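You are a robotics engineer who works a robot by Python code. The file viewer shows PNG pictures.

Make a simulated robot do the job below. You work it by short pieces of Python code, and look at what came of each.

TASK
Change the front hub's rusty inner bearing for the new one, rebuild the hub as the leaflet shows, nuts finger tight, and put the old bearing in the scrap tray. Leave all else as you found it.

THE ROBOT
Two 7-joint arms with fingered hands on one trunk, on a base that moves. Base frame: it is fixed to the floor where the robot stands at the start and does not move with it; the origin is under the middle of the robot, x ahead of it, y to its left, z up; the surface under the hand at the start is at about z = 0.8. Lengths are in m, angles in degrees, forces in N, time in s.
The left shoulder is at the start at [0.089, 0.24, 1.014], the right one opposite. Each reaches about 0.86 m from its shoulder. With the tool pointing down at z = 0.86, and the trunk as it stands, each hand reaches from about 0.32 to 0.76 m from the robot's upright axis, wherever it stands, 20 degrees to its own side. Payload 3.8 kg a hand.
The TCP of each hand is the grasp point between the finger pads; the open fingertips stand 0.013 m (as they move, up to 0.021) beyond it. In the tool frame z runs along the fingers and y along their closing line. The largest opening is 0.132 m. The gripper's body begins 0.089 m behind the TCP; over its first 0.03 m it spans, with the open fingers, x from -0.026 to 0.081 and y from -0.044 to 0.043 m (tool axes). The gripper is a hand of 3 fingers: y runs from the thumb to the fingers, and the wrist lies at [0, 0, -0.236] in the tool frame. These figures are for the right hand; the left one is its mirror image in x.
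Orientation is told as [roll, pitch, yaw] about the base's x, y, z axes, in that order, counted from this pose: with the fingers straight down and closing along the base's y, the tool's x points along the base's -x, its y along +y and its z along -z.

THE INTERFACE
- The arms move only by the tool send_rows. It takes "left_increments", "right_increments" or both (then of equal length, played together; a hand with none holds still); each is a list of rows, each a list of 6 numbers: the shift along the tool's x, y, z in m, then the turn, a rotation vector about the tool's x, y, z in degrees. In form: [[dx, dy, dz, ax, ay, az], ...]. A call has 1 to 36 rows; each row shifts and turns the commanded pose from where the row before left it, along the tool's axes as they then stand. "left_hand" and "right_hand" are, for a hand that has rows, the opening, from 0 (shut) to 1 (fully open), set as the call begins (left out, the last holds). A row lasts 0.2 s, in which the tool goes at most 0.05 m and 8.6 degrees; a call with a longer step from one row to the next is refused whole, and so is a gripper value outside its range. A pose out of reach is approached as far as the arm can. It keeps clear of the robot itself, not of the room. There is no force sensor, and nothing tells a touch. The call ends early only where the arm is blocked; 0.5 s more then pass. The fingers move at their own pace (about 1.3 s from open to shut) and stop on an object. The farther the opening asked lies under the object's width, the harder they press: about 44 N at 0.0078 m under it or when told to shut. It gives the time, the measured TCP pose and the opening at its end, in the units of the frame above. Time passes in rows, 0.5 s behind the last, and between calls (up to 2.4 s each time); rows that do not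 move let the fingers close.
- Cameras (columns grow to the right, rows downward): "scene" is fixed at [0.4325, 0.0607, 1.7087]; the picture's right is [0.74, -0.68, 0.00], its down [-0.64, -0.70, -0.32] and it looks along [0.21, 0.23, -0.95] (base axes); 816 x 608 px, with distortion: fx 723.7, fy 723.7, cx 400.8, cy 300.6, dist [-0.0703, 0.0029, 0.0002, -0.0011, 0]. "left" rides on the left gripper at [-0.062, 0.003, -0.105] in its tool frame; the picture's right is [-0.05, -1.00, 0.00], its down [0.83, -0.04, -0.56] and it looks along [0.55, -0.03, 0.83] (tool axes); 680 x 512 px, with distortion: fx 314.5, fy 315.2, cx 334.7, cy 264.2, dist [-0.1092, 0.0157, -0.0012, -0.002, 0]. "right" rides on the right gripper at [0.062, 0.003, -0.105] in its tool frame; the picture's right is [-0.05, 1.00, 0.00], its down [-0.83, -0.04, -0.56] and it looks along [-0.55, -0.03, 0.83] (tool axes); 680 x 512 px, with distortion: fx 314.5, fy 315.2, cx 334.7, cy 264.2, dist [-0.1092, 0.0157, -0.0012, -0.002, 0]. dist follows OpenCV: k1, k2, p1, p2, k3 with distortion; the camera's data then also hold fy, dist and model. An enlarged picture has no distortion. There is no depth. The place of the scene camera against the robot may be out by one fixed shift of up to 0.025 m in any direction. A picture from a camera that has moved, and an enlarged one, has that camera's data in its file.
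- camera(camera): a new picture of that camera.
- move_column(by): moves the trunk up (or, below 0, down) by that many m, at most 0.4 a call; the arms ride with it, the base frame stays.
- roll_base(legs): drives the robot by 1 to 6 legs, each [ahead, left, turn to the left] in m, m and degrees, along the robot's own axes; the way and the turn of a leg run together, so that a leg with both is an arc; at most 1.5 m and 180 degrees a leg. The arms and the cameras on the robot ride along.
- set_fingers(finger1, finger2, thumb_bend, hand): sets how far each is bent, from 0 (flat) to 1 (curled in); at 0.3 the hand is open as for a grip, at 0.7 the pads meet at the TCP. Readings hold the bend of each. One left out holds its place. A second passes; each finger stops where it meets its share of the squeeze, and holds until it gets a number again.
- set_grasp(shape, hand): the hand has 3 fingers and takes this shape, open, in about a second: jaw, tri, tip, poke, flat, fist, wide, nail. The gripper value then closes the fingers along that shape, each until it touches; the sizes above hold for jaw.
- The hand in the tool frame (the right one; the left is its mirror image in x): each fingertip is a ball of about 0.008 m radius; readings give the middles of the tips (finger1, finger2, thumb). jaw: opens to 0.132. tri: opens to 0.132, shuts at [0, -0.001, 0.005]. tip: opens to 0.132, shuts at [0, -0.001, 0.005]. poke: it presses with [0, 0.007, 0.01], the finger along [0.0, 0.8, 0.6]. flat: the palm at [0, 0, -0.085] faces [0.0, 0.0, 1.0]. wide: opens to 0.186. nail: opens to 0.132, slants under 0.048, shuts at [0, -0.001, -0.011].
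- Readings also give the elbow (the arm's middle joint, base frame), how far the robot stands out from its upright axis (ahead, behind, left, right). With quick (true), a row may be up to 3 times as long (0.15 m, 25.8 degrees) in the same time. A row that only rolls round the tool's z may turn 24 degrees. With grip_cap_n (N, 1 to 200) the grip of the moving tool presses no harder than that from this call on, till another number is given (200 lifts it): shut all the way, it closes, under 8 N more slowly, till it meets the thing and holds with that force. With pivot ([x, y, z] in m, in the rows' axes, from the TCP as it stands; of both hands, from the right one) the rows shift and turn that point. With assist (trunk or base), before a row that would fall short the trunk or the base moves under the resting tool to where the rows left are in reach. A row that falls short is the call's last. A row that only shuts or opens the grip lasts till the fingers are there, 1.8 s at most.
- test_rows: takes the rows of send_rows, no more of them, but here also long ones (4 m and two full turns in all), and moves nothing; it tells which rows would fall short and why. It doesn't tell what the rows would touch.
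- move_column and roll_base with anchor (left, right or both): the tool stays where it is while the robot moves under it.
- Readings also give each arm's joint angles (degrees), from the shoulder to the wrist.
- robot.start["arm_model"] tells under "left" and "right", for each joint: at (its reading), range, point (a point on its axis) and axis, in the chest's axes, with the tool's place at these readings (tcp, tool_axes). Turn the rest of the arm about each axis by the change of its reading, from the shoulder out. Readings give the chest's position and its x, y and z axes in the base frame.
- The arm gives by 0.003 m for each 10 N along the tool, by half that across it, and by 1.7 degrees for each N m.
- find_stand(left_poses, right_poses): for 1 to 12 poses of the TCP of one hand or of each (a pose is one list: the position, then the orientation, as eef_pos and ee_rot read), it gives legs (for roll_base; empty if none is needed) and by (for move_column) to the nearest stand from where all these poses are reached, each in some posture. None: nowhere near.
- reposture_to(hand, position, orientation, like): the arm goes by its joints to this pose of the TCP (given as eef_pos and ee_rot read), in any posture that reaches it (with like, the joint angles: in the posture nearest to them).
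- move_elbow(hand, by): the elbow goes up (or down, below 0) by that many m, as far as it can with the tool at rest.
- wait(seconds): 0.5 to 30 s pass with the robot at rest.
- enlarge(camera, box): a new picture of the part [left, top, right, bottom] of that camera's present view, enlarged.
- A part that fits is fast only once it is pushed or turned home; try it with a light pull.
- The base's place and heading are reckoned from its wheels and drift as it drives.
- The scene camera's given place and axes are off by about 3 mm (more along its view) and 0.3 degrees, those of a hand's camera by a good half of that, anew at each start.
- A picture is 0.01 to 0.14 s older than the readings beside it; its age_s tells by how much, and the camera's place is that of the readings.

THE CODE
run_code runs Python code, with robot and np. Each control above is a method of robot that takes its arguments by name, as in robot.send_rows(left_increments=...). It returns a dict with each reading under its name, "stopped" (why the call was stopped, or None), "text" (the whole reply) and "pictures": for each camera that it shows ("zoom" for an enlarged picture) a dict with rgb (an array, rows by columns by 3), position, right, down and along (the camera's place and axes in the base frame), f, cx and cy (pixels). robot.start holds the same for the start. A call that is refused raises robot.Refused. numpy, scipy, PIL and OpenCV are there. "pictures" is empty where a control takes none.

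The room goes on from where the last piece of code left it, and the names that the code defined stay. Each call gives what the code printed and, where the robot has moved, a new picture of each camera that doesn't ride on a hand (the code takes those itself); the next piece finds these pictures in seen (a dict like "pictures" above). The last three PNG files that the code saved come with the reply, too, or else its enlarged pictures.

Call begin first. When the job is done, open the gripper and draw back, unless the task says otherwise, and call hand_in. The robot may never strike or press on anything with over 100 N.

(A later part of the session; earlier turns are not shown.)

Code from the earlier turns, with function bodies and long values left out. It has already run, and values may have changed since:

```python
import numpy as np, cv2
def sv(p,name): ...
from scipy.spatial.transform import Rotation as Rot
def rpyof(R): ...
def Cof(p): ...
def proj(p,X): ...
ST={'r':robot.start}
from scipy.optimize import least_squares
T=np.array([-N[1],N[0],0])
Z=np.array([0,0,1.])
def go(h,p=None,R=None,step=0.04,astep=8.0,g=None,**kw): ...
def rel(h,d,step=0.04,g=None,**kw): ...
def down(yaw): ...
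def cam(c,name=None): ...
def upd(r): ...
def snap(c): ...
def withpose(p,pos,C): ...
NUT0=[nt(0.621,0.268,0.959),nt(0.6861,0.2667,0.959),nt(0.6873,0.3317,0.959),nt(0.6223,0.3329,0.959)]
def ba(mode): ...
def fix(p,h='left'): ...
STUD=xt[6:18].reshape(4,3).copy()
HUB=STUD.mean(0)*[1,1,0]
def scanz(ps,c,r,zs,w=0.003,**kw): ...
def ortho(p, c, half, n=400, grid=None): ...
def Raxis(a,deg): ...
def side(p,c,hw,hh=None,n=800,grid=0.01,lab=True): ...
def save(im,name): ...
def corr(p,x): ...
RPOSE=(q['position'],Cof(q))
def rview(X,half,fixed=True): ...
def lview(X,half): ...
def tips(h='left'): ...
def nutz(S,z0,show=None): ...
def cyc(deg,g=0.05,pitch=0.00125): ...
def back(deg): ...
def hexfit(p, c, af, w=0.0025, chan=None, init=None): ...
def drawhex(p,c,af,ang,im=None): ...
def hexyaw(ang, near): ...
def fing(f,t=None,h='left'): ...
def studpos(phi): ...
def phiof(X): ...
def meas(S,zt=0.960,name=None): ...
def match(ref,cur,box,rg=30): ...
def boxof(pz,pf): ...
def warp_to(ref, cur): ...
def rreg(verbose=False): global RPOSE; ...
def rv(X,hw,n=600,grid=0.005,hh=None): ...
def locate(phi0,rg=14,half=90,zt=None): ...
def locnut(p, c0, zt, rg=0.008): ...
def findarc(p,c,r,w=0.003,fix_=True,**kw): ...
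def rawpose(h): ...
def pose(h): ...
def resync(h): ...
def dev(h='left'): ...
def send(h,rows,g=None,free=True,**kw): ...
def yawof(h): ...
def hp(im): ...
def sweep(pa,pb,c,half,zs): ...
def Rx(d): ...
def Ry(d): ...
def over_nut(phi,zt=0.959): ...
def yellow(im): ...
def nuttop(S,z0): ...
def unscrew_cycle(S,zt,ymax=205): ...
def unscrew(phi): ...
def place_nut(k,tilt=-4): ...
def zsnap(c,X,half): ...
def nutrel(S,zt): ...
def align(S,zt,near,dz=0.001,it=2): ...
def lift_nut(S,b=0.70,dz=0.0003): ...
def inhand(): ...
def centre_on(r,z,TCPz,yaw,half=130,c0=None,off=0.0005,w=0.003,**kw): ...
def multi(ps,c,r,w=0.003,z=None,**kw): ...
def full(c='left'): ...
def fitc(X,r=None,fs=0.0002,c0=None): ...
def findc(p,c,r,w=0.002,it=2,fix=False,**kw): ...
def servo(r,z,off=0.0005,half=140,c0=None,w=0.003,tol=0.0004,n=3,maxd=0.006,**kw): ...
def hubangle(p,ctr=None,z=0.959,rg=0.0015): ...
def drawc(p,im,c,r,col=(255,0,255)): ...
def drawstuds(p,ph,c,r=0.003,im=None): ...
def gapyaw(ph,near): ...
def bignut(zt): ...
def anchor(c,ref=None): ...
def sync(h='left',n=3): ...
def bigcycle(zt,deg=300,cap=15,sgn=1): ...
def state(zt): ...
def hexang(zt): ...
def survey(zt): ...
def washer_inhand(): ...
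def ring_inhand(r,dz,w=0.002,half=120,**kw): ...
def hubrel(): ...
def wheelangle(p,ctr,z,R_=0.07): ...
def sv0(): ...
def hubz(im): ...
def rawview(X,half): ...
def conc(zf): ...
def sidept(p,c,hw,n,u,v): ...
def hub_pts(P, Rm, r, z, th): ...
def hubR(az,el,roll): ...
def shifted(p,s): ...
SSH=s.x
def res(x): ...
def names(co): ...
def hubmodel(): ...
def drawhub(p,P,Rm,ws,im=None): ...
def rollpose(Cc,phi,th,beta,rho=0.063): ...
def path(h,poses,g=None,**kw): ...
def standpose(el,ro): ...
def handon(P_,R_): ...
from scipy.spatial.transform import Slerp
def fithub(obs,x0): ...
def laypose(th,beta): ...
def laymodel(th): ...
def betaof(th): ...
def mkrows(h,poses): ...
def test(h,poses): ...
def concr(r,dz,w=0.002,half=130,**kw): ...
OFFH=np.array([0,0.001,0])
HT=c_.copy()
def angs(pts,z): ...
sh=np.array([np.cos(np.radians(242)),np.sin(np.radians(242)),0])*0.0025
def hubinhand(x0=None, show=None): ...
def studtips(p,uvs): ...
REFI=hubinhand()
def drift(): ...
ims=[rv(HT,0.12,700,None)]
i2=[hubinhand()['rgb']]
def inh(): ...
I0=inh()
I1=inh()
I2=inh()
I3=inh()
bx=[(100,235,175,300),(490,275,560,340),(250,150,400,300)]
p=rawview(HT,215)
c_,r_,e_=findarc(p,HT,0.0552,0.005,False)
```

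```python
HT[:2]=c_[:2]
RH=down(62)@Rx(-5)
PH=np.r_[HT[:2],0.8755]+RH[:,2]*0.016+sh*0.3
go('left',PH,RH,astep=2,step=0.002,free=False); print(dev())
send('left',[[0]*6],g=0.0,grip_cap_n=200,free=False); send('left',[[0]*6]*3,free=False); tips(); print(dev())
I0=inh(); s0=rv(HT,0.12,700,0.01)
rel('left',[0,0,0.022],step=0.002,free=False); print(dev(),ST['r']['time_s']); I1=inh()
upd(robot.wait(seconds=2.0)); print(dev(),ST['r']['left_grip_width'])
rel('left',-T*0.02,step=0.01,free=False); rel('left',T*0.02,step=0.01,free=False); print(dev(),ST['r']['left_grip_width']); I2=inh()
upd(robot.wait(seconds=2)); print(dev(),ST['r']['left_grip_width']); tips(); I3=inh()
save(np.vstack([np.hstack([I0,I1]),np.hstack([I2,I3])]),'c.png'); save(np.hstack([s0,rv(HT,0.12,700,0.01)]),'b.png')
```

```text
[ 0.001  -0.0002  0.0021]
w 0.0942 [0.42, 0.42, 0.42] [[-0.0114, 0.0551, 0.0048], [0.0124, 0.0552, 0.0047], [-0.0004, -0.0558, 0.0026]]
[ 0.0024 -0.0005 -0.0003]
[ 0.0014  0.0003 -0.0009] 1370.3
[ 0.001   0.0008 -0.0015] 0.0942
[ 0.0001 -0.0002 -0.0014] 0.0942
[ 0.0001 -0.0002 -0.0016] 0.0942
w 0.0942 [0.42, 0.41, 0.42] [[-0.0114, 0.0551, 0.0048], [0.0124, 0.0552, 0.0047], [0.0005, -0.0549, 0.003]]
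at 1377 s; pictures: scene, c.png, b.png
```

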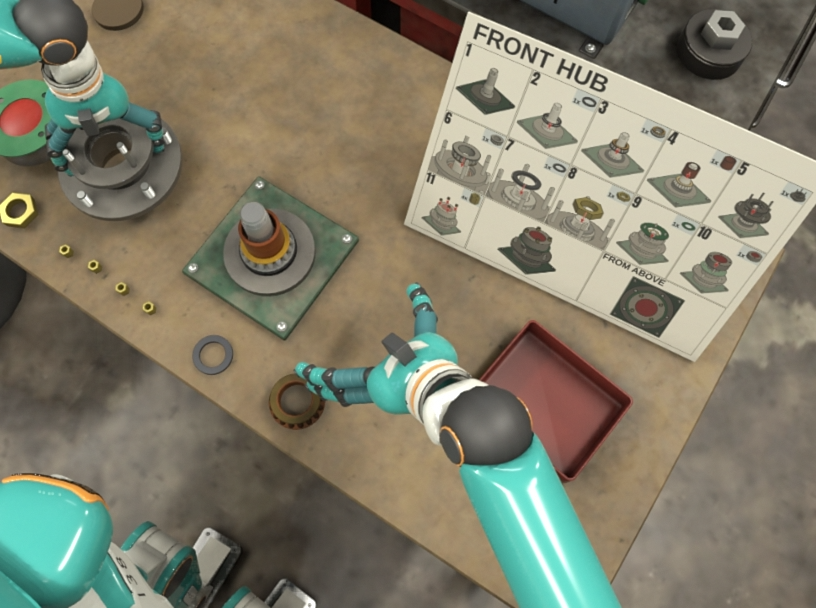

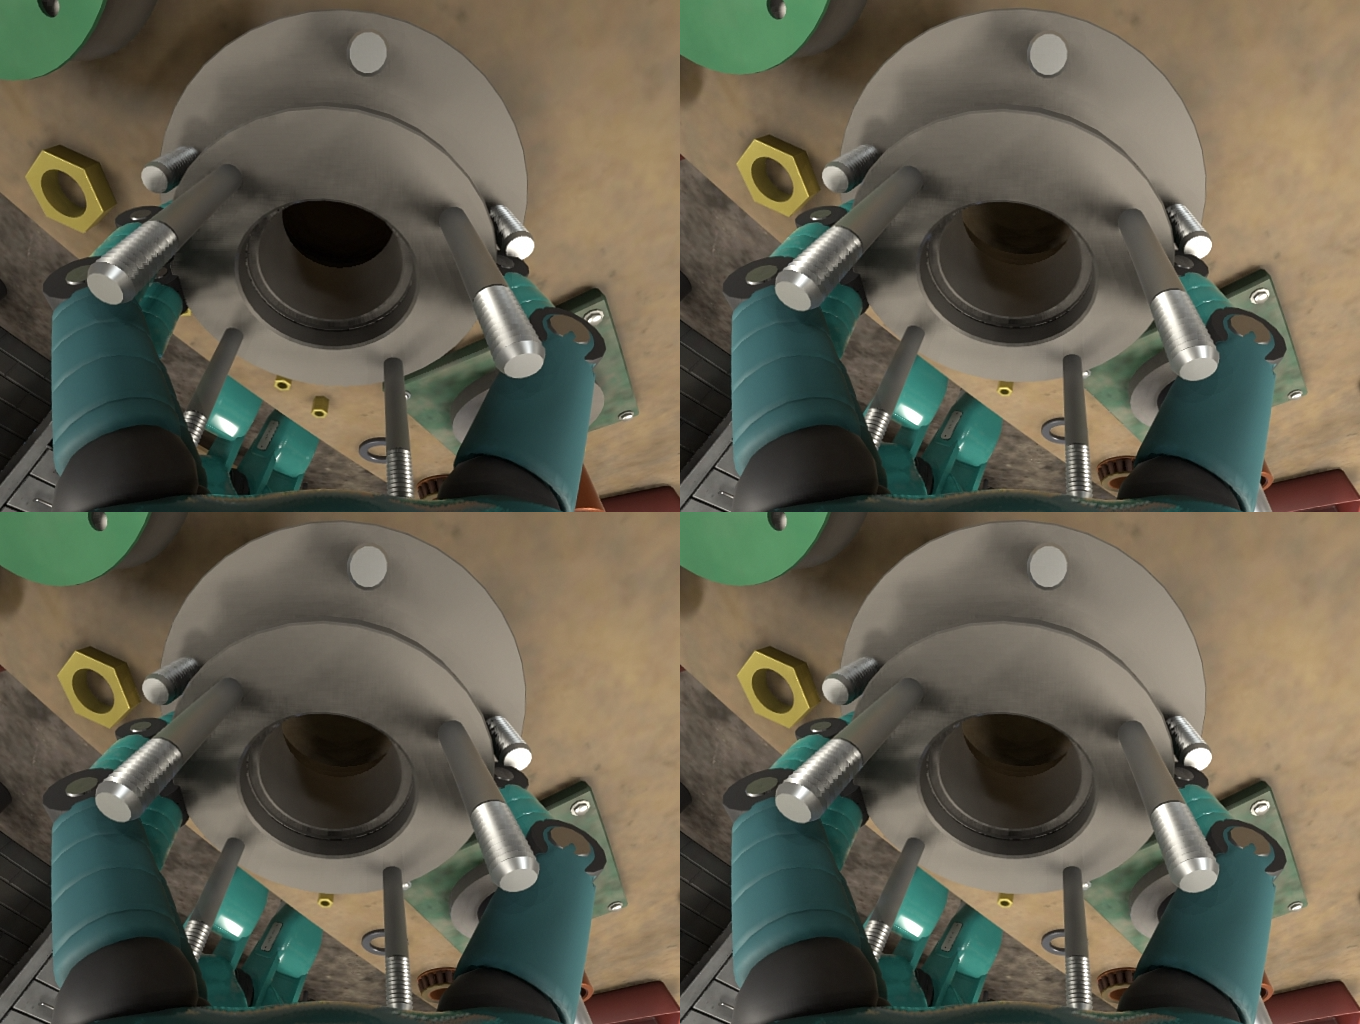

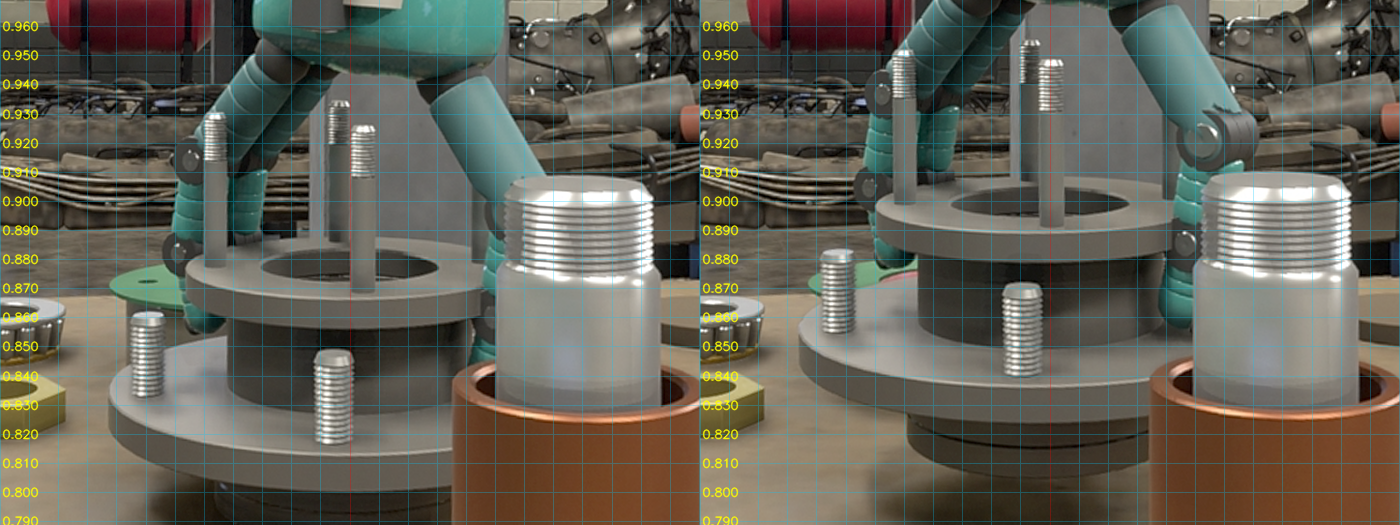

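```python
print(STUD, NUT0)
def smooth(h,p1,R1,n):
    p0,Ra=pose(h); sl=Slerp([0,1],Rot.from_matrix([Ra,R1])); s=(1-np.cos(np.linspace(0,np.pi,n+1)[1:]))/2
    return path(h,[(p0+(np.array(p1)-p0)*x,sl(min(x,1)).as_matrix()) for x in s],free=False)
def hubfit():
    tp,R=rawpose('left'); zf=tp[2]+DZF; p=rawview(tp+Z*0.02,215); c0=np.r_[(tp+R@OFFH)[:2],zf]
    cb,rb,eb=findarc(p,c0,0.055,0.003,False); ci,ri,ei=findarc(p,c0,0.0305,0.002,False)
    im=drawc(p,drawc(p,p['rgb'].copy(),cb,rb),ci,ri); print('flange',(cb-tp).round(4),round(rb,4),round(eb,5),'bore',(ci-tp).round(4),round(ri,4),round(ei,5)); return p,cb,im
DZF=0.0185; OFFH=np.array([0,0,-0.0185])
p,cb,im=hubfit(); save(im,'a.png')
RH2=down(-25.5)@Rx(-5); tp,R_=pose('left'); ctr=tp+R_@OFFH
smooth('left',ctr-RH2@OFFH,RH2,22); print(dev(),ST['r']['left_grip_width'])
p,cb,im=hubfit(); save(im,'b.png'); save(rv(HT,0.12,900,0.01),'c.png')
```

```text
[[0.5322 0.4176 0.959 ]
 [0.5954 0.433  0.9589]
 [0.5799 0.4962 0.959 ]
 [0.5168 0.4807 0.9591]] [array([0.5319, 0.4177, 0.959 ]), array([0.5952, 0.4331, 0.959 ]), array([0.5798, 0.4963, 0.959 ]), array([0.5166, 0.4808, 0.959 ])]
flange [-0.0011 -0.001   0.0185] 0.0551 0.00029 bore [-0.0009 -0.0007  0.0185] 0.0303 0.0001
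[ 0.0009  0.0017 -0.0008] 0.0942
flange [-0.001   0.0012  0.0185] 0.0549 0.00027 bore [-0.0008  0.001   0.0185] 0.0301 0.00013
at 1383 s; pictures: scene, a.png, b.png, c.png
```

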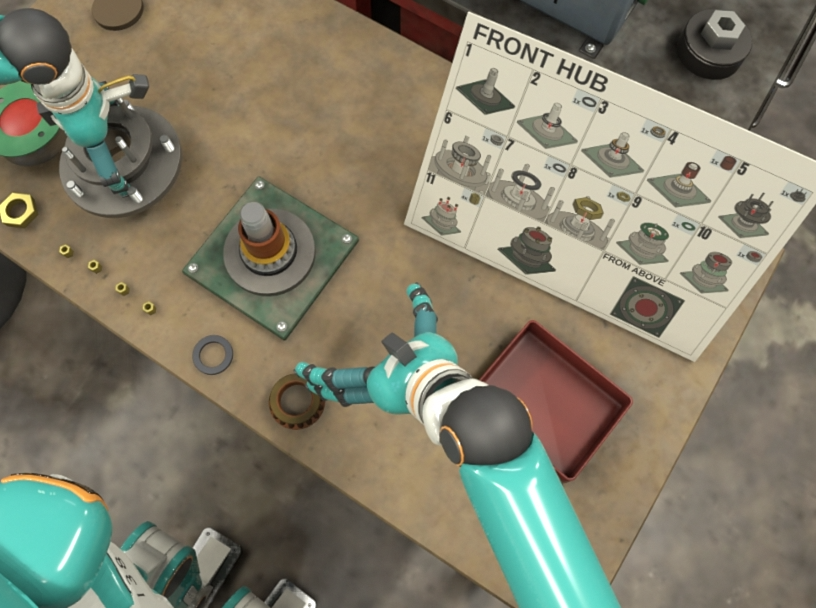

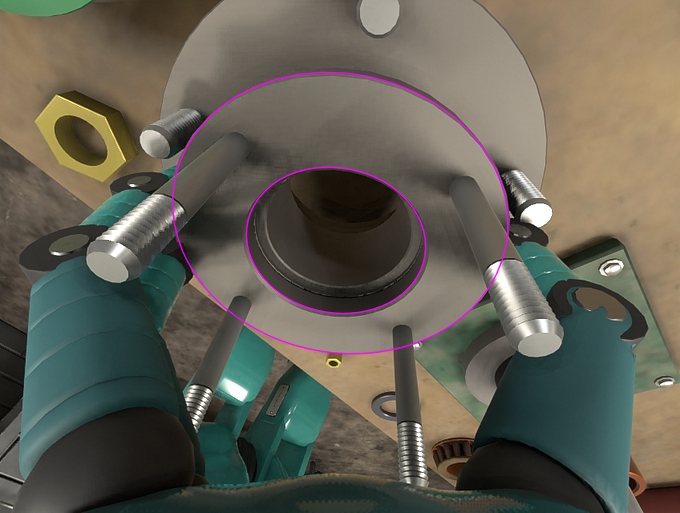

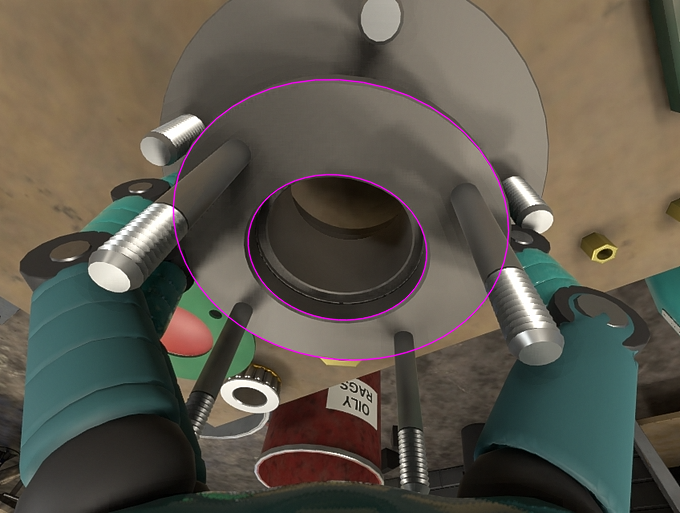

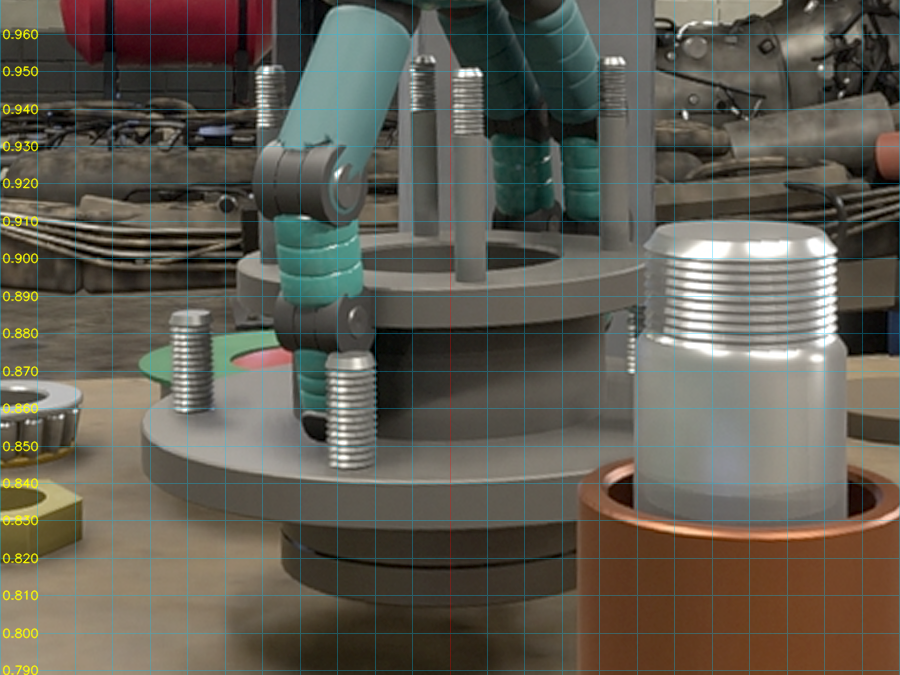

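```python
p0s=shifted(robot.start['pictures']['scene'],SSH)
im=ortho(p0s,np.r_[HUB[:2],0.892],0.11,700); 
for k in range(5):
    a=np.radians(68+72*k-14.8); u=int(350-np.sin(a)*0.069/0.11*350); v=int(350-np.cos(a)*0.069/0.11*350); cv2.circle(im,(u,v),22,(255,0,255),1)
save(im,'a.png')
```

```text
at 1383 s; pictures: a.png
```

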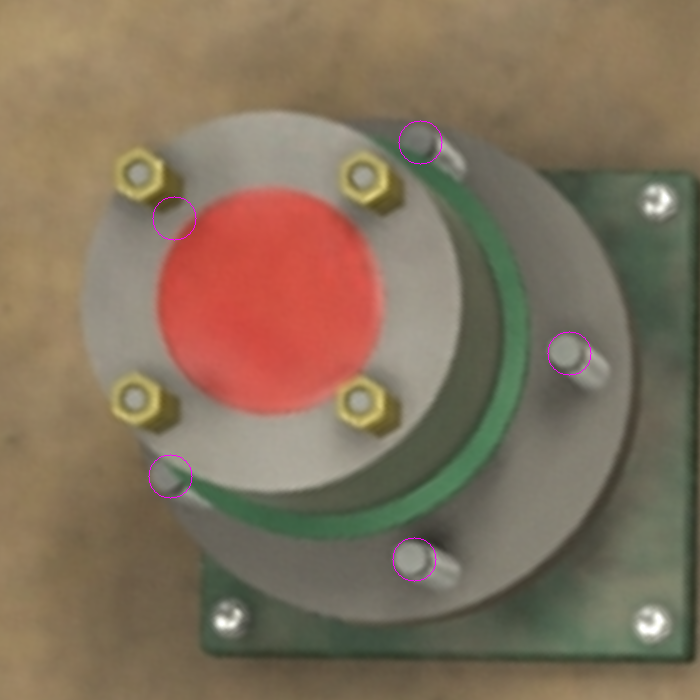

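```python
ST['bad']=False
tp,R_=pose('left'); OFFH=R_.T@np.array([-0.001,0.0011,0.0185]); print(OFFH)
RH3=down(-71.8)@Rx(-5)
PA=np.r_[HUB[:2],1.0365]-RH3@OFFH
test('left',[(np.r_[tp[:2],1.018],R_),(PA,RH3),(PA-Z*0.14,RH3)])
I0=inh()
smooth('left',np.r_[tp[:2],1.018],R_,15); I1=inh(); w1=ST['r']['left_grip_width']
mv=[np.round(match(I0,I1,b,25)[0],1).tolist() for b in [(100,250,160,305),(490,320,545,378),(280,190,380,215)]]; print(dev(),w1,mv)
if np.abs(mv).max()<8 and abs(w1-0.0942)<0.003:
    smooth('left',PA,RH3,22); print(dev(),ST['r']['left_grip_width'],ST['bad'])
    a1=rv(HUB+Z*0.97,0.11,900,0.005); save(a1,'a.png')
    smooth('left',PA-Z*0.032,RH3,6); print(dev())
    save(rv(HUB+Z*0.95,0.11,900,0.005),'b.png'); p,cb,im=hubfit(); save(im,'c.png')
else:
    smooth('left',tp,R_,12); print('put back')
```

```text
[ 0.0014  0.0022 -0.0184]
every row is in reach
left fingertips at the last pose, as now bent (base frame): [[0.612, 0.462, 0.877], [0.605, 0.485, 0.877], [0.504, 0.439, 0.87]]
[-0.0012 -0.0001 -0.0003] 0.0942 [[0.3, 3.8], [-0.7, 2.7], [25, -25]]
put back
at 1390 s; pictures: scene
```

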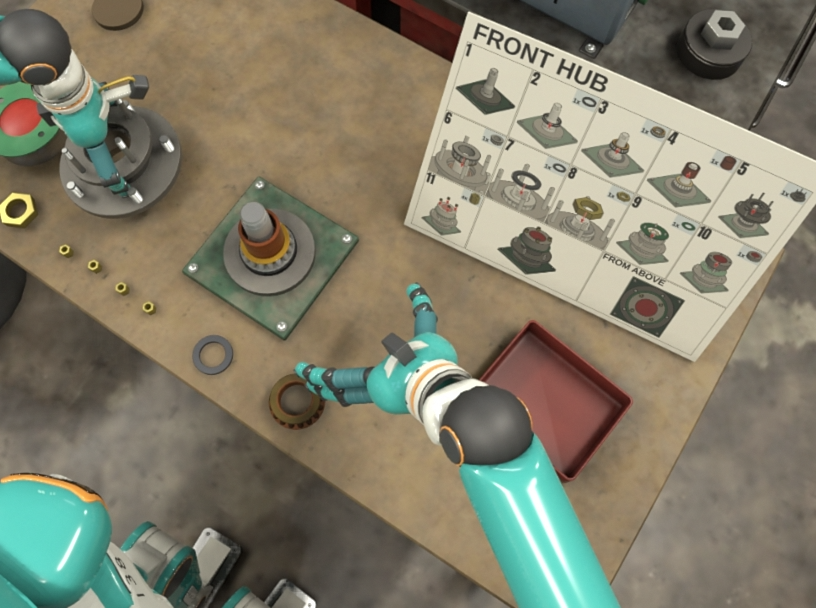

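```python
I2=inh()
bxs=[(100,250,160,305),(490,320,545,378),(352,35,385,70)]
for I in (I1,I2): print([np.round(match(I0,I,b,25)[0],1).tolist() for b in bxs])
save(np.vstack([np.hstack([I0,I1]),np.hstack([I2,I3])]),'c.png'); tips()
```

```text
[[0.3, 3.8], [-0.7, 2.7], [-0.1, 0.3]]
[[0.9, 4.1], [-1.4, 2.8], [-0.6, 0.7]]
w 0.0942 [0.42, 0.41, 0.42] [[-0.0114, 0.0551, 0.0048], [0.0123, 0.0561, 0.0047], [0.0005, -0.0549, 0.003]]
at 1390 s; pictures: c.png
```

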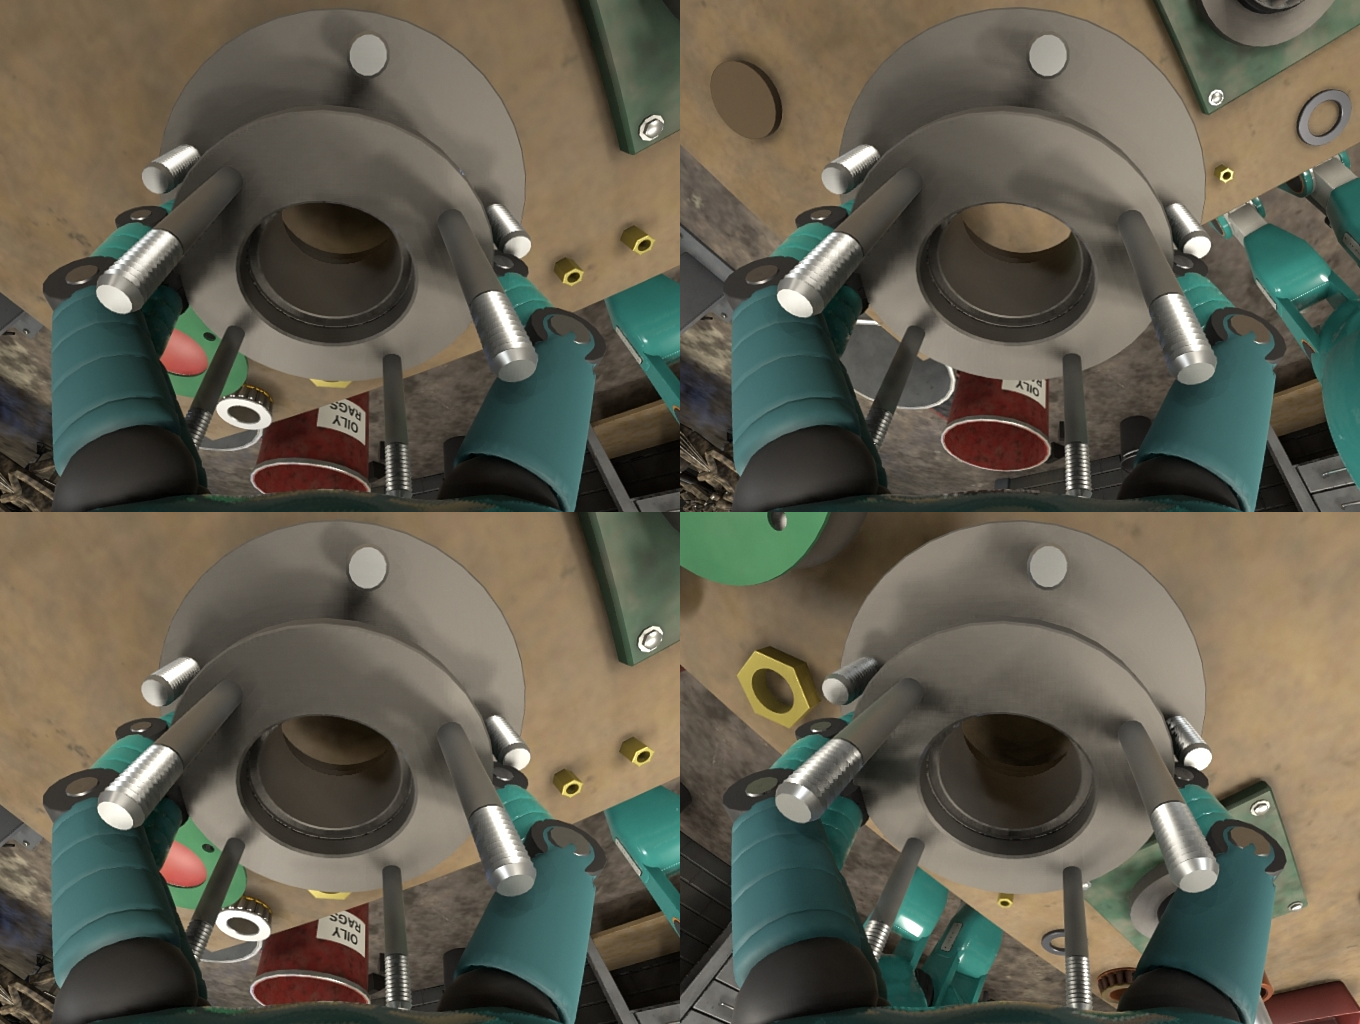

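```python
ST['bad']=False
I0=inh()
smooth('left',np.r_[tp[:2],1.018],R_,15); I1=inh(); w1=ST['r']['left_grip_width']
mv=[np.round(match(I0,I1,b,25)[0],1).tolist() for b in bxs]; print(dev(),w1,mv)
if np.abs(mv).max()<9 and abs(w1-0.0942)<0.003:
    smooth('left',PA,RH3,22); print(dev(),ST['r']['left_grip_width'],ST['bad'])
    a1=rv(HUB+Z*0.97,0.11,900,0.005); save(a1,'a.png')
    smooth('left',PA-Z*0.032,RH3,6); print(dev())
    save(rv(HUB+Z*0.97,0.11,1100,0.005),'b.png'); p,cb,im=hubfit(); save(im,'c.png')
else:
    smooth('left',tp,R_,12); print('put back')
```

```text
[-0.0009  0.0008 -0.0003] 0.0942 [[0.9, 3.2], [-0.7, 2.3], [-0.1, 0.3]]
[-0.0011 -0.     -0.0001] 0.0942 False
[-0.0003  0.0011  0.0003]
flange [0.0003 0.0004 0.0185] 0.0541 0.00033 bore [-0.0003  0.0023  0.0185] 0.0303 0.00017
at 1401 s; pictures: scene, a.png, b.png, c.png
```

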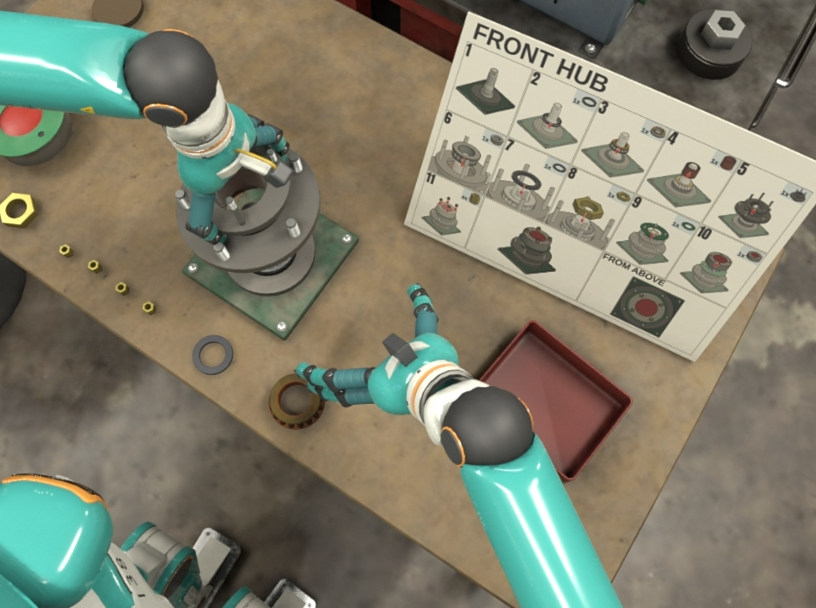

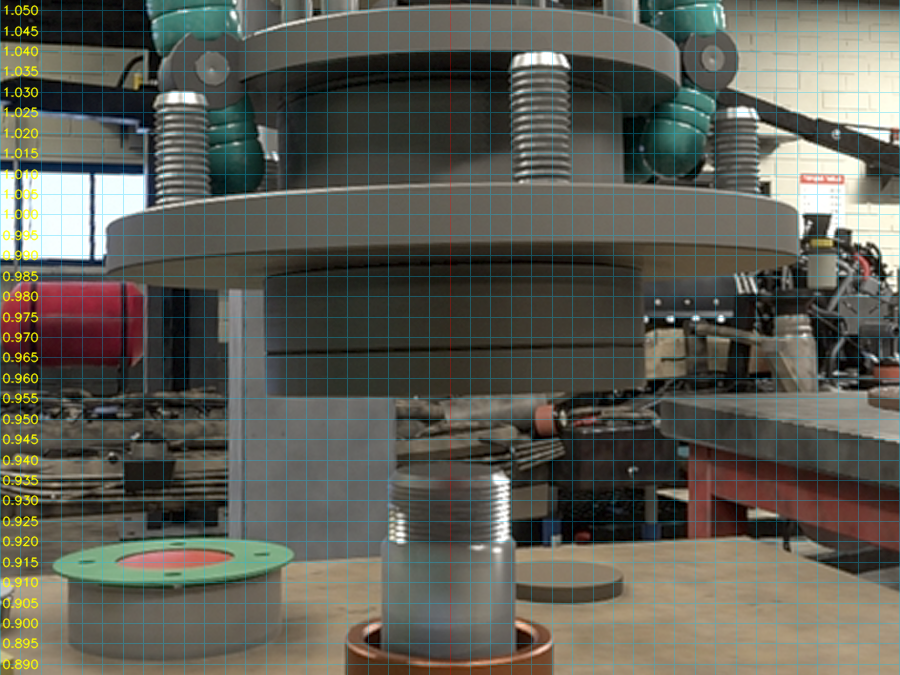

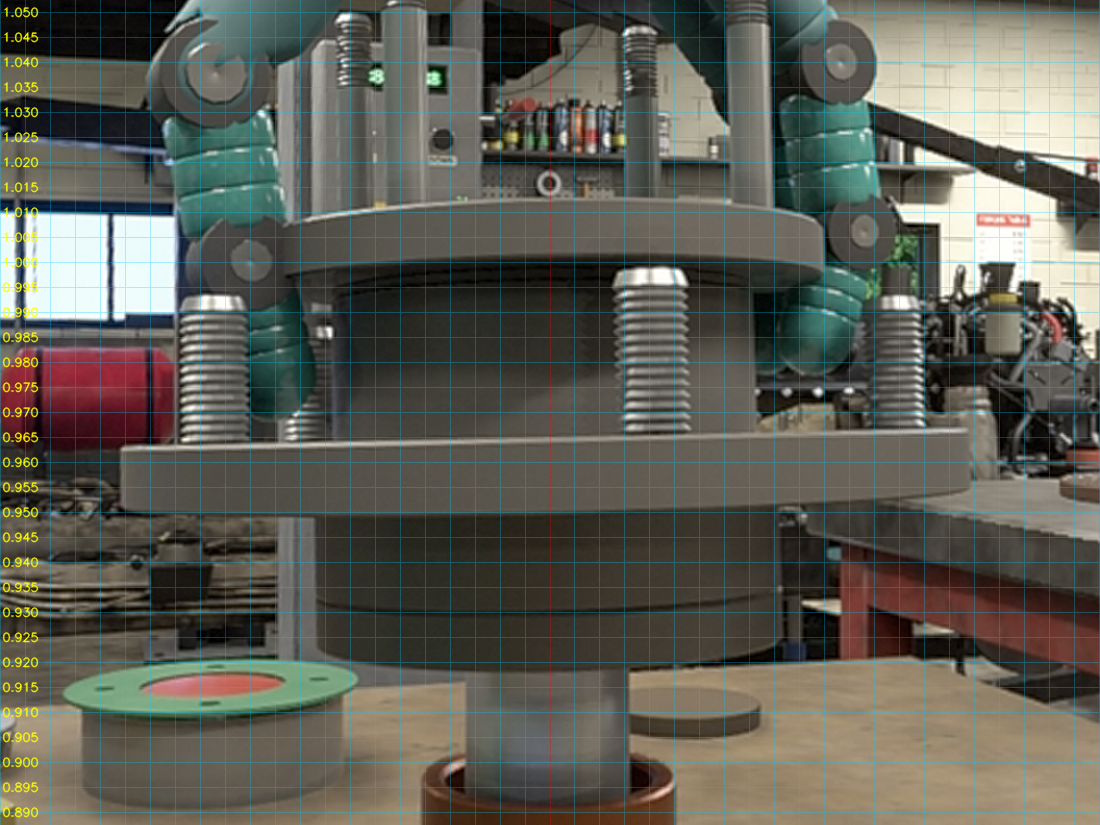

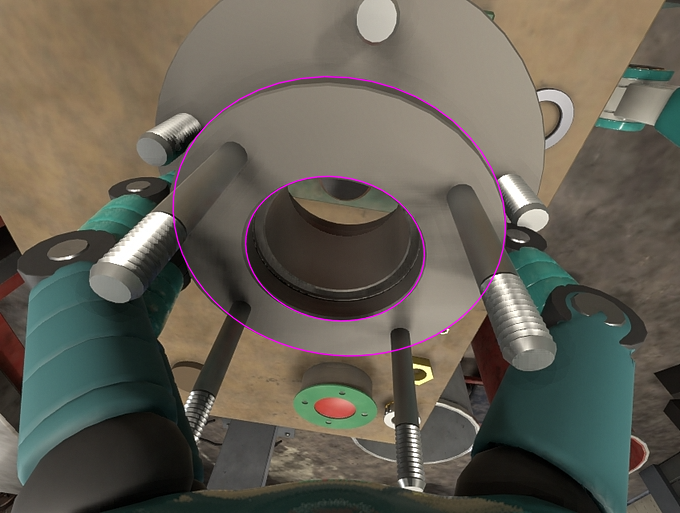

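```python
from scipy.ndimage import gaussian_filter
def hubR2(tx,ty,yaw): return Rot.from_euler('xy',[tx,ty],degrees=True).as_matrix()@Rot.from_euler('z',yaw,degrees=True).as_matrix()
rreg(); pRr=rview(HUB+Z*0.975,130); print(RPOSE[0]); sv(pRr,'b.png')
pL=rawview(rawpose('left')[0]+Z*0.02,235); sv(pL,'a.png')
tp,R_=rawpose('left'); x0=np.r_[HUB[:2],tp[2]+0.0185-0.05,0,0,58.7-45-90]
for k in range(4):
    print(k,[proj(q,hub_pts(x0[:3],hubR2(*x0[3:]),0.046,z_,np.radians(45+90*k)))[0].round() for q in (pL,pRr) for z_ in (0.959,0.907)])
for k in range(5):
    print(k,[proj(q,hub_pts(x0[:3],hubR2(*x0[3:]),0.069,0.892,np.radians(68-x0[5]+72*k)))[0].round() for q in (pL,pRr)])
```

```text
[0.5421 0.1347 0.9805]
0 [array([123., 256.]), array([242., 156.]), array([261., 421.]), array([259., 311.])]
1 [array([190., 432.]), array([251., 301.]), array([305., 391.]), array([302., 301.])]
2 [array([411., 466.]), array([396., 323.]), array([414., 395.]), array([408., 300.])]
3 [array([519., 319.]), array([446., 189.]), array([392., 428.]), array([385., 310.])]
0 [array([248., 308.]), array([302., 275.])]
1 [array([399., 331.]), array([425., 272.])]
2 [array([513., 212.]), array([456., 275.])]
3 [array([365.,  32.]), array([293., 283.])]
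4 [array([172., 160.]), array([212., 281.])]
at 1401 s; pictures: b.png, a.png
```

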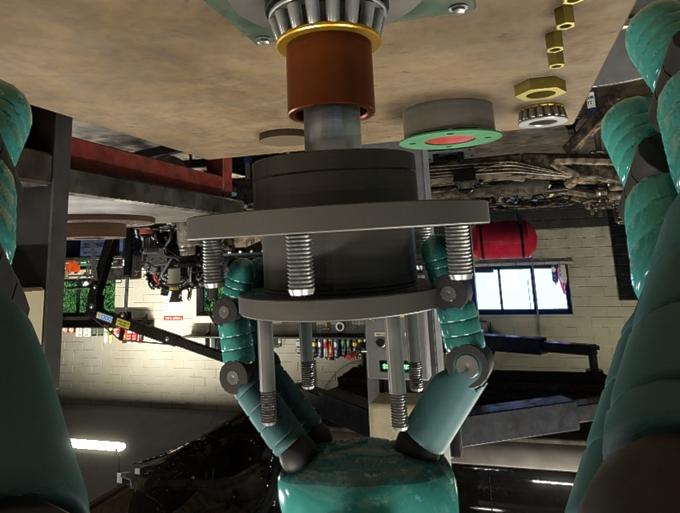

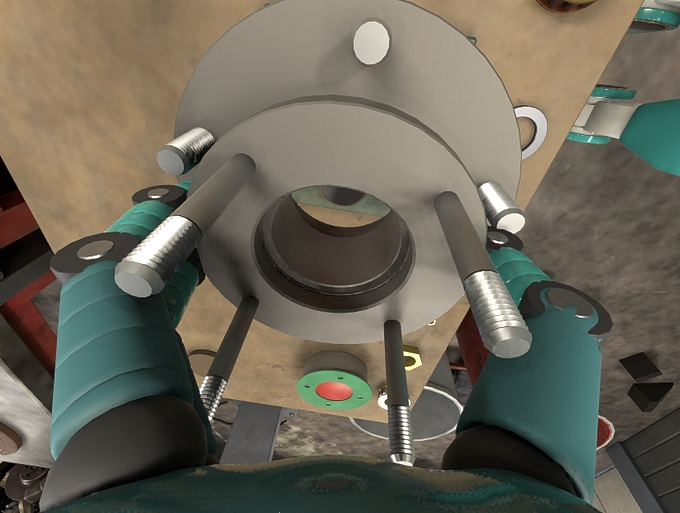

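```python
def fit2(obs,x0):
    def rs(x):
        Rm_=hubR2(*x[3:6]); return np.concatenate([(proj(p,hub_pts(x[:3],Rm_,r,z,np.radians(a)))[0]-uv)*w for p,r,z,a,uv,w in obs])
    s=least_squares(rs,x0,x_scale=[.01,.01,.01,5,5,5]); print(s.x,s.fun.round(1)); return s.x
wa0=68-x0[5]
oL=[(pL,0.046,0.959,45+90*k,uv,0.5) for k,uv in [(0,(133,282)),(3,(511,347))]]+[(pL,0.069,0.892,wa0+72*k,uv,1) for k,uv in [(3,(371,43)),(4,(170,161)),(2,(511,222))]]
oL+=[(pL,0.046,0.907,45+90*k,uv,0.5) for k,uv in [(1,(250,300)),(2,(392,325))]]
oR=[(pRr,0.046,0.959,45+90*k,uv,1) for k,uv in [(0,(269,425)),(1,(309,390)),(2,(416,392)),(3,(399,430))]]+[(pRr,0.069,0.892,wa0+72*k,uv,1) for k,uv in [(3,(301,295)),(4,(213,288)),(2,(461,279))]]
xa=fit2(oL,x0); xb=fit2(oR,x0); xc=fit2(oL+oR,x0)
print(ST['r']['left_ee_rot'],rpyof(RH3))
```

```text
[  0.5564   0.4575   0.9547  -2.359   -1.0574 -78.1526] [-0.3  0.2  0.5  0.3 -0.2 -0.9  1.3  0.2 -1.2  0.3 -0.   0.3 -0.2 -0. ]
[  0.5555   0.4568   0.9562  -2.8247  -1.2032 -77.9038] [ 0.1  1.1 -1.  -0.4  0.2 -0.5  0.9  0.9 -0.3 -0.6  1.4 -0.7 -1.3 -0. ]
[  0.5561   0.4572   0.9556  -2.3218  -1.2148 -78.0811] [-1.   2.3  3.4  2.3  0.9 -1.5  0.4  1.1  0.8  0.9  0.   1.1  0.4  0.7 -1.2 -0.2 -2.3 -0.6 -1.  -1.  -0.2 -0.9 -1.4 -3.3  0.3 -1.9 -2.6 -2. ]
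[4.7, 0.2, -71.7] [  5.    0.  -71.8]
at 1401 s; pictures: none, as the robot has not moved
```

```python
Rc=Rot.from_euler('xy',[2.5,1.1],degrees=True).as_matrix(); tp,R_=pose('left'); Pc=xc[:3]
smooth('left',np.r_[HUB[:2],Pc[2]]+Rc@(tp-Pc),Rc@R_,5)
smooth('left',pose('left')[0]-Z*0.045,pose('left')[1],8); print(dev())
save(rv(HUB+Z*0.91,0.11,1100,0.005),'b.png')
pL=rawview(rawpose('left')[0]+Z*0.02,235); sv(pL,'a.png')
```

```text
[ 0.0001 -0.      0.0007]
at 1405 s; pictures: scene, b.png, a.png
```

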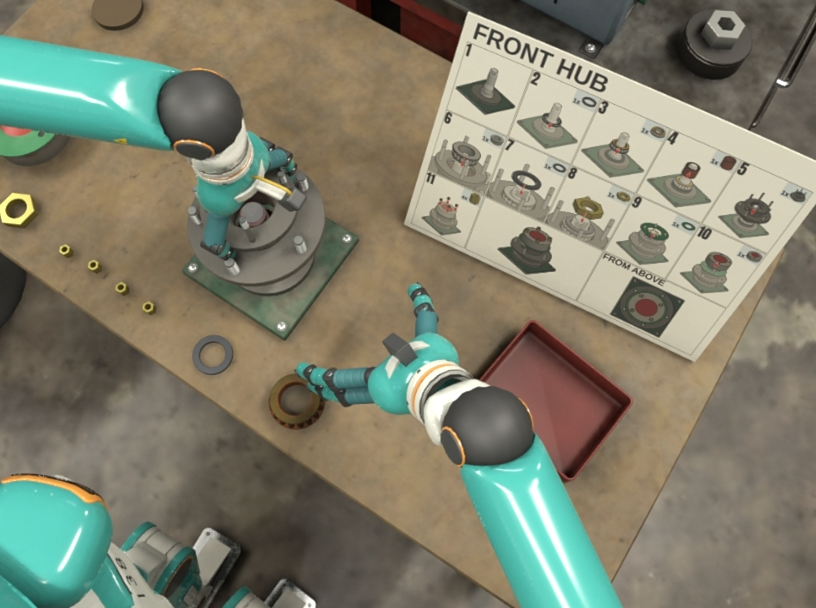

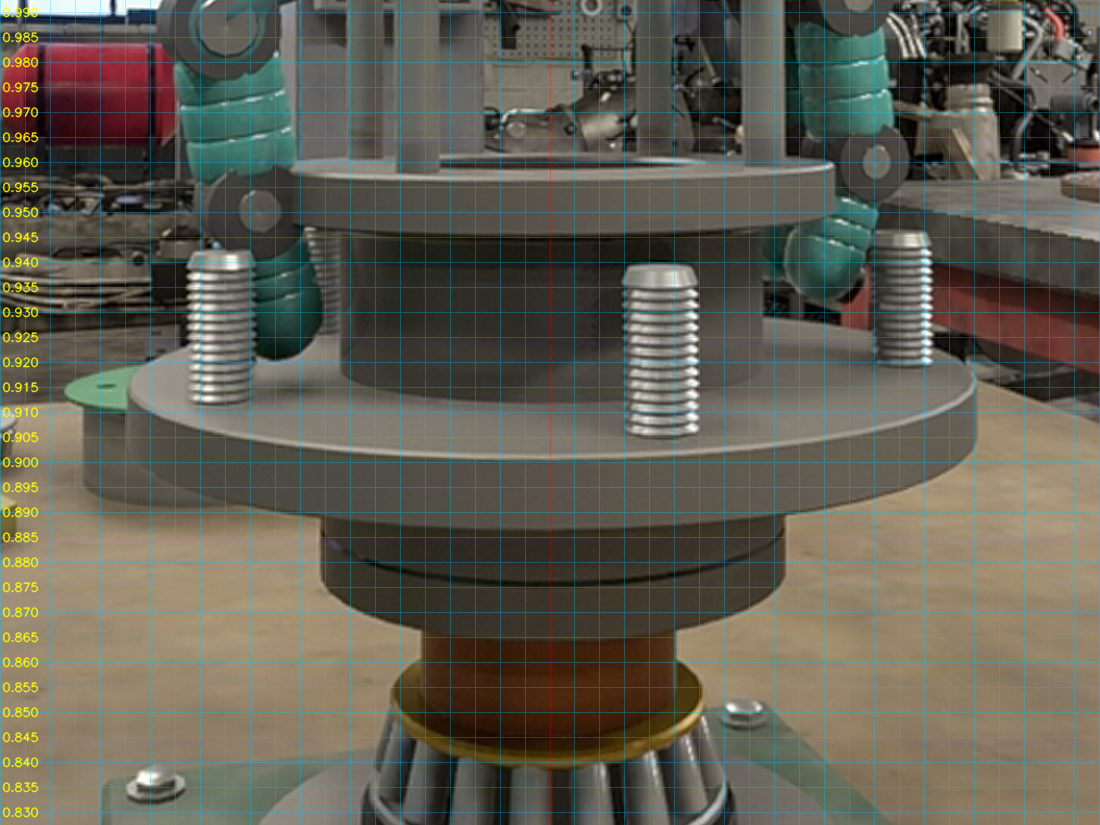

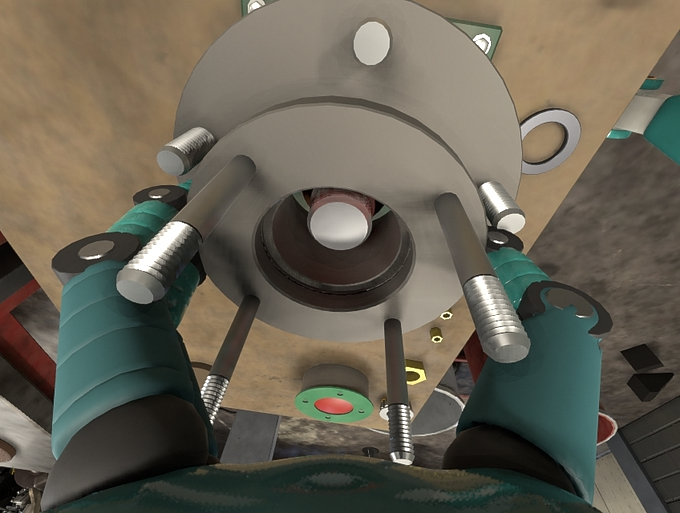

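```python
rel('left',[-0.0007,0,-0.003],free=False); ZSEAT=pose('left')[0][2]-0.0485; XY=pose('left')[0][:2].copy(); print(ZSEAT)
for dz in (0.040,0.033,0.026,0.019,0.013,0.008,0.004,0.001,-0.002):
    go('left',np.r_[XY,ZSEAT+dz],step=0.004,free=False); print(dz,dev(),ST['r']['left_grip_width'])
    if dev()[2]>0.0035: break
save(rv(HUB+Z*0.89,0.11,1100,0.005),'b.png')
pL=rawview(rawpose('left')[0]+Z*0.02,235); sv(pL,'a.png')
```

```text
0.8893893085180111
0.04 [-0.0011 -0.0001  0.0002] 0.0942
0.033 [ 0.0007 -0.0003  0.0001] 0.0942
0.026 [ 0.0007 -0.0005 -0.0011] 0.0942
0.019 [-0.0004  0.0008  0.0002] 0.0942
0.013 [-0.0003  0.0005 -0.0015] 0.0942
0.008 [ 0.0002  0.0006 -0.0016] 0.0942
0.004 [-0.0003  0.0001  0.0017] 0.0944
0.001 [ 0.     -0.0022  0.005 ] 0.0943
at 1416 s; pictures: scene, b.png, a.png
```

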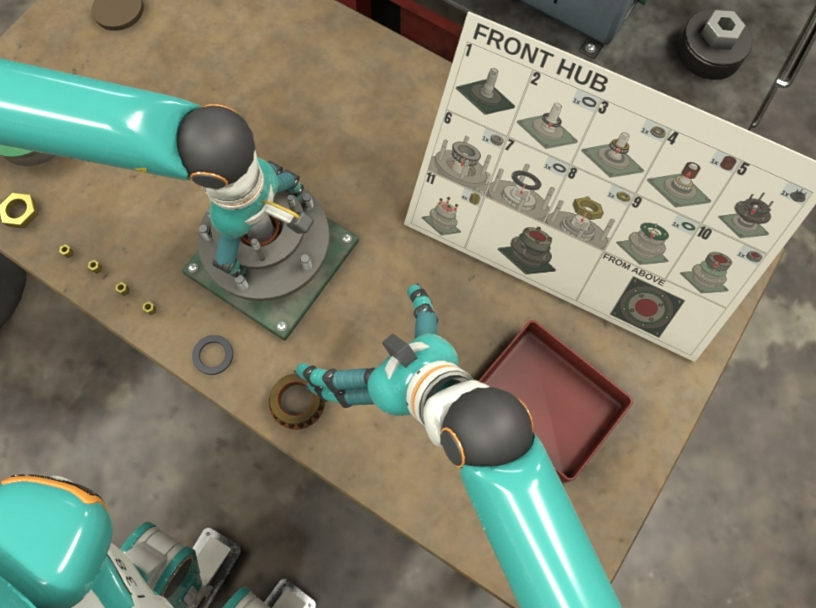

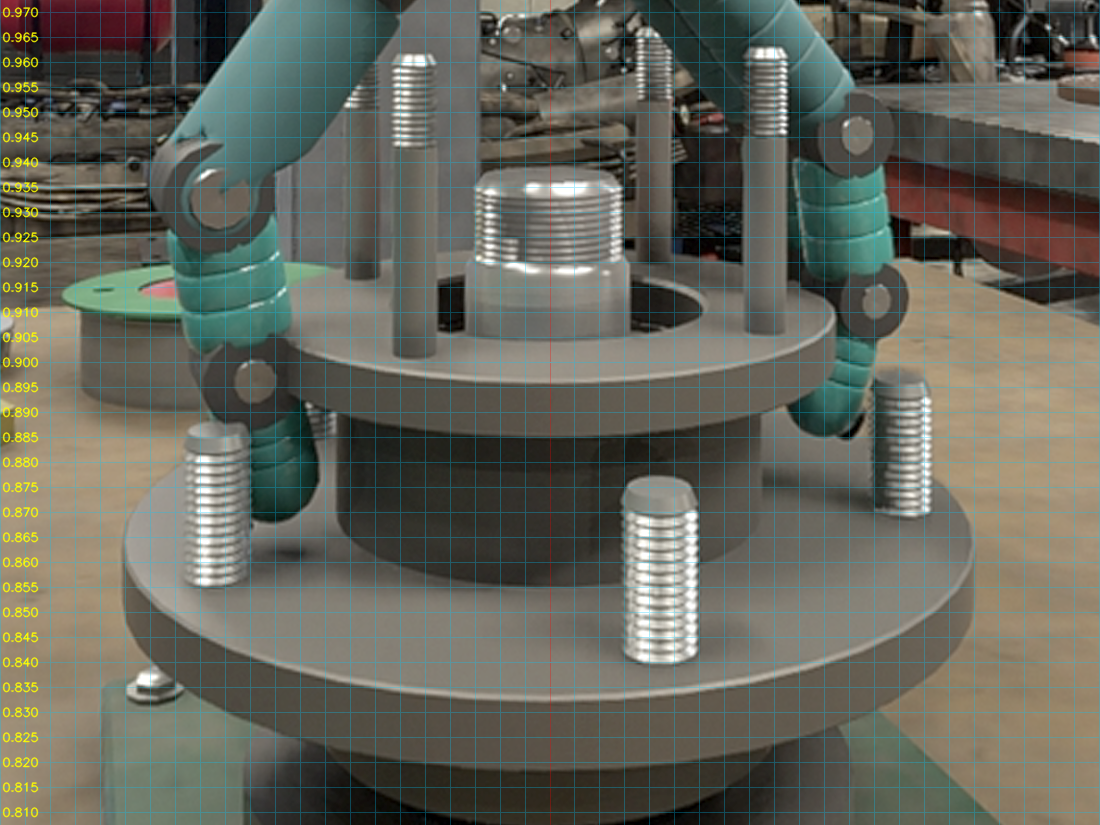

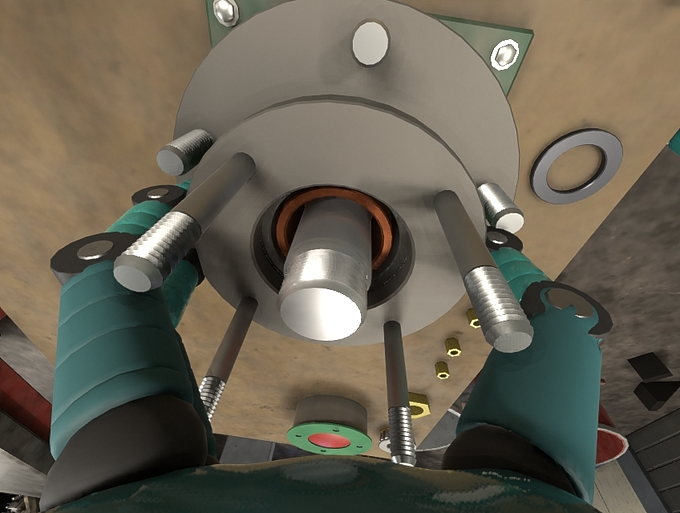

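```python
for dz in (-0.001,-0.003,-0.005,-0.007,-0.009):
    go('left',np.r_[XY,ZSEAT+dz],step=0.002,free=False); print(dz,dev(),round(rawpose('left')[0][2]-ZSEAT,4),ST['r']['left_ee_rot'])
    if dev()[2]>0.014: break
save(rv(HUB+Z*0.89,0.11,1100,0.005),'b.png')
pL=rawview(rawpose('left')[0]+Z*0.02,235); sv(pL,'a.png')
```

```text
-0.001 [-0.0005  0.0003  0.0006] -0.0004 [4.3, 2.9, -71.7]
-0.003 [-0.0004 -0.0001  0.0024] -0.0006 [4.3, 2.9, -71.7]
-0.005 [-0.0004 -0.0002  0.0043] -0.0007 [4.2, 2.9, -71.7]
-0.007 [-0.0011 -0.0006  0.0059] -0.0011 [4.2, 2.9, -71.7]
-0.009 [-0.0011 -0.0006  0.0078] -0.0012 [4.2, 2.9, -71.7]
at 1422 s; pictures: scene, b.png, a.png
```

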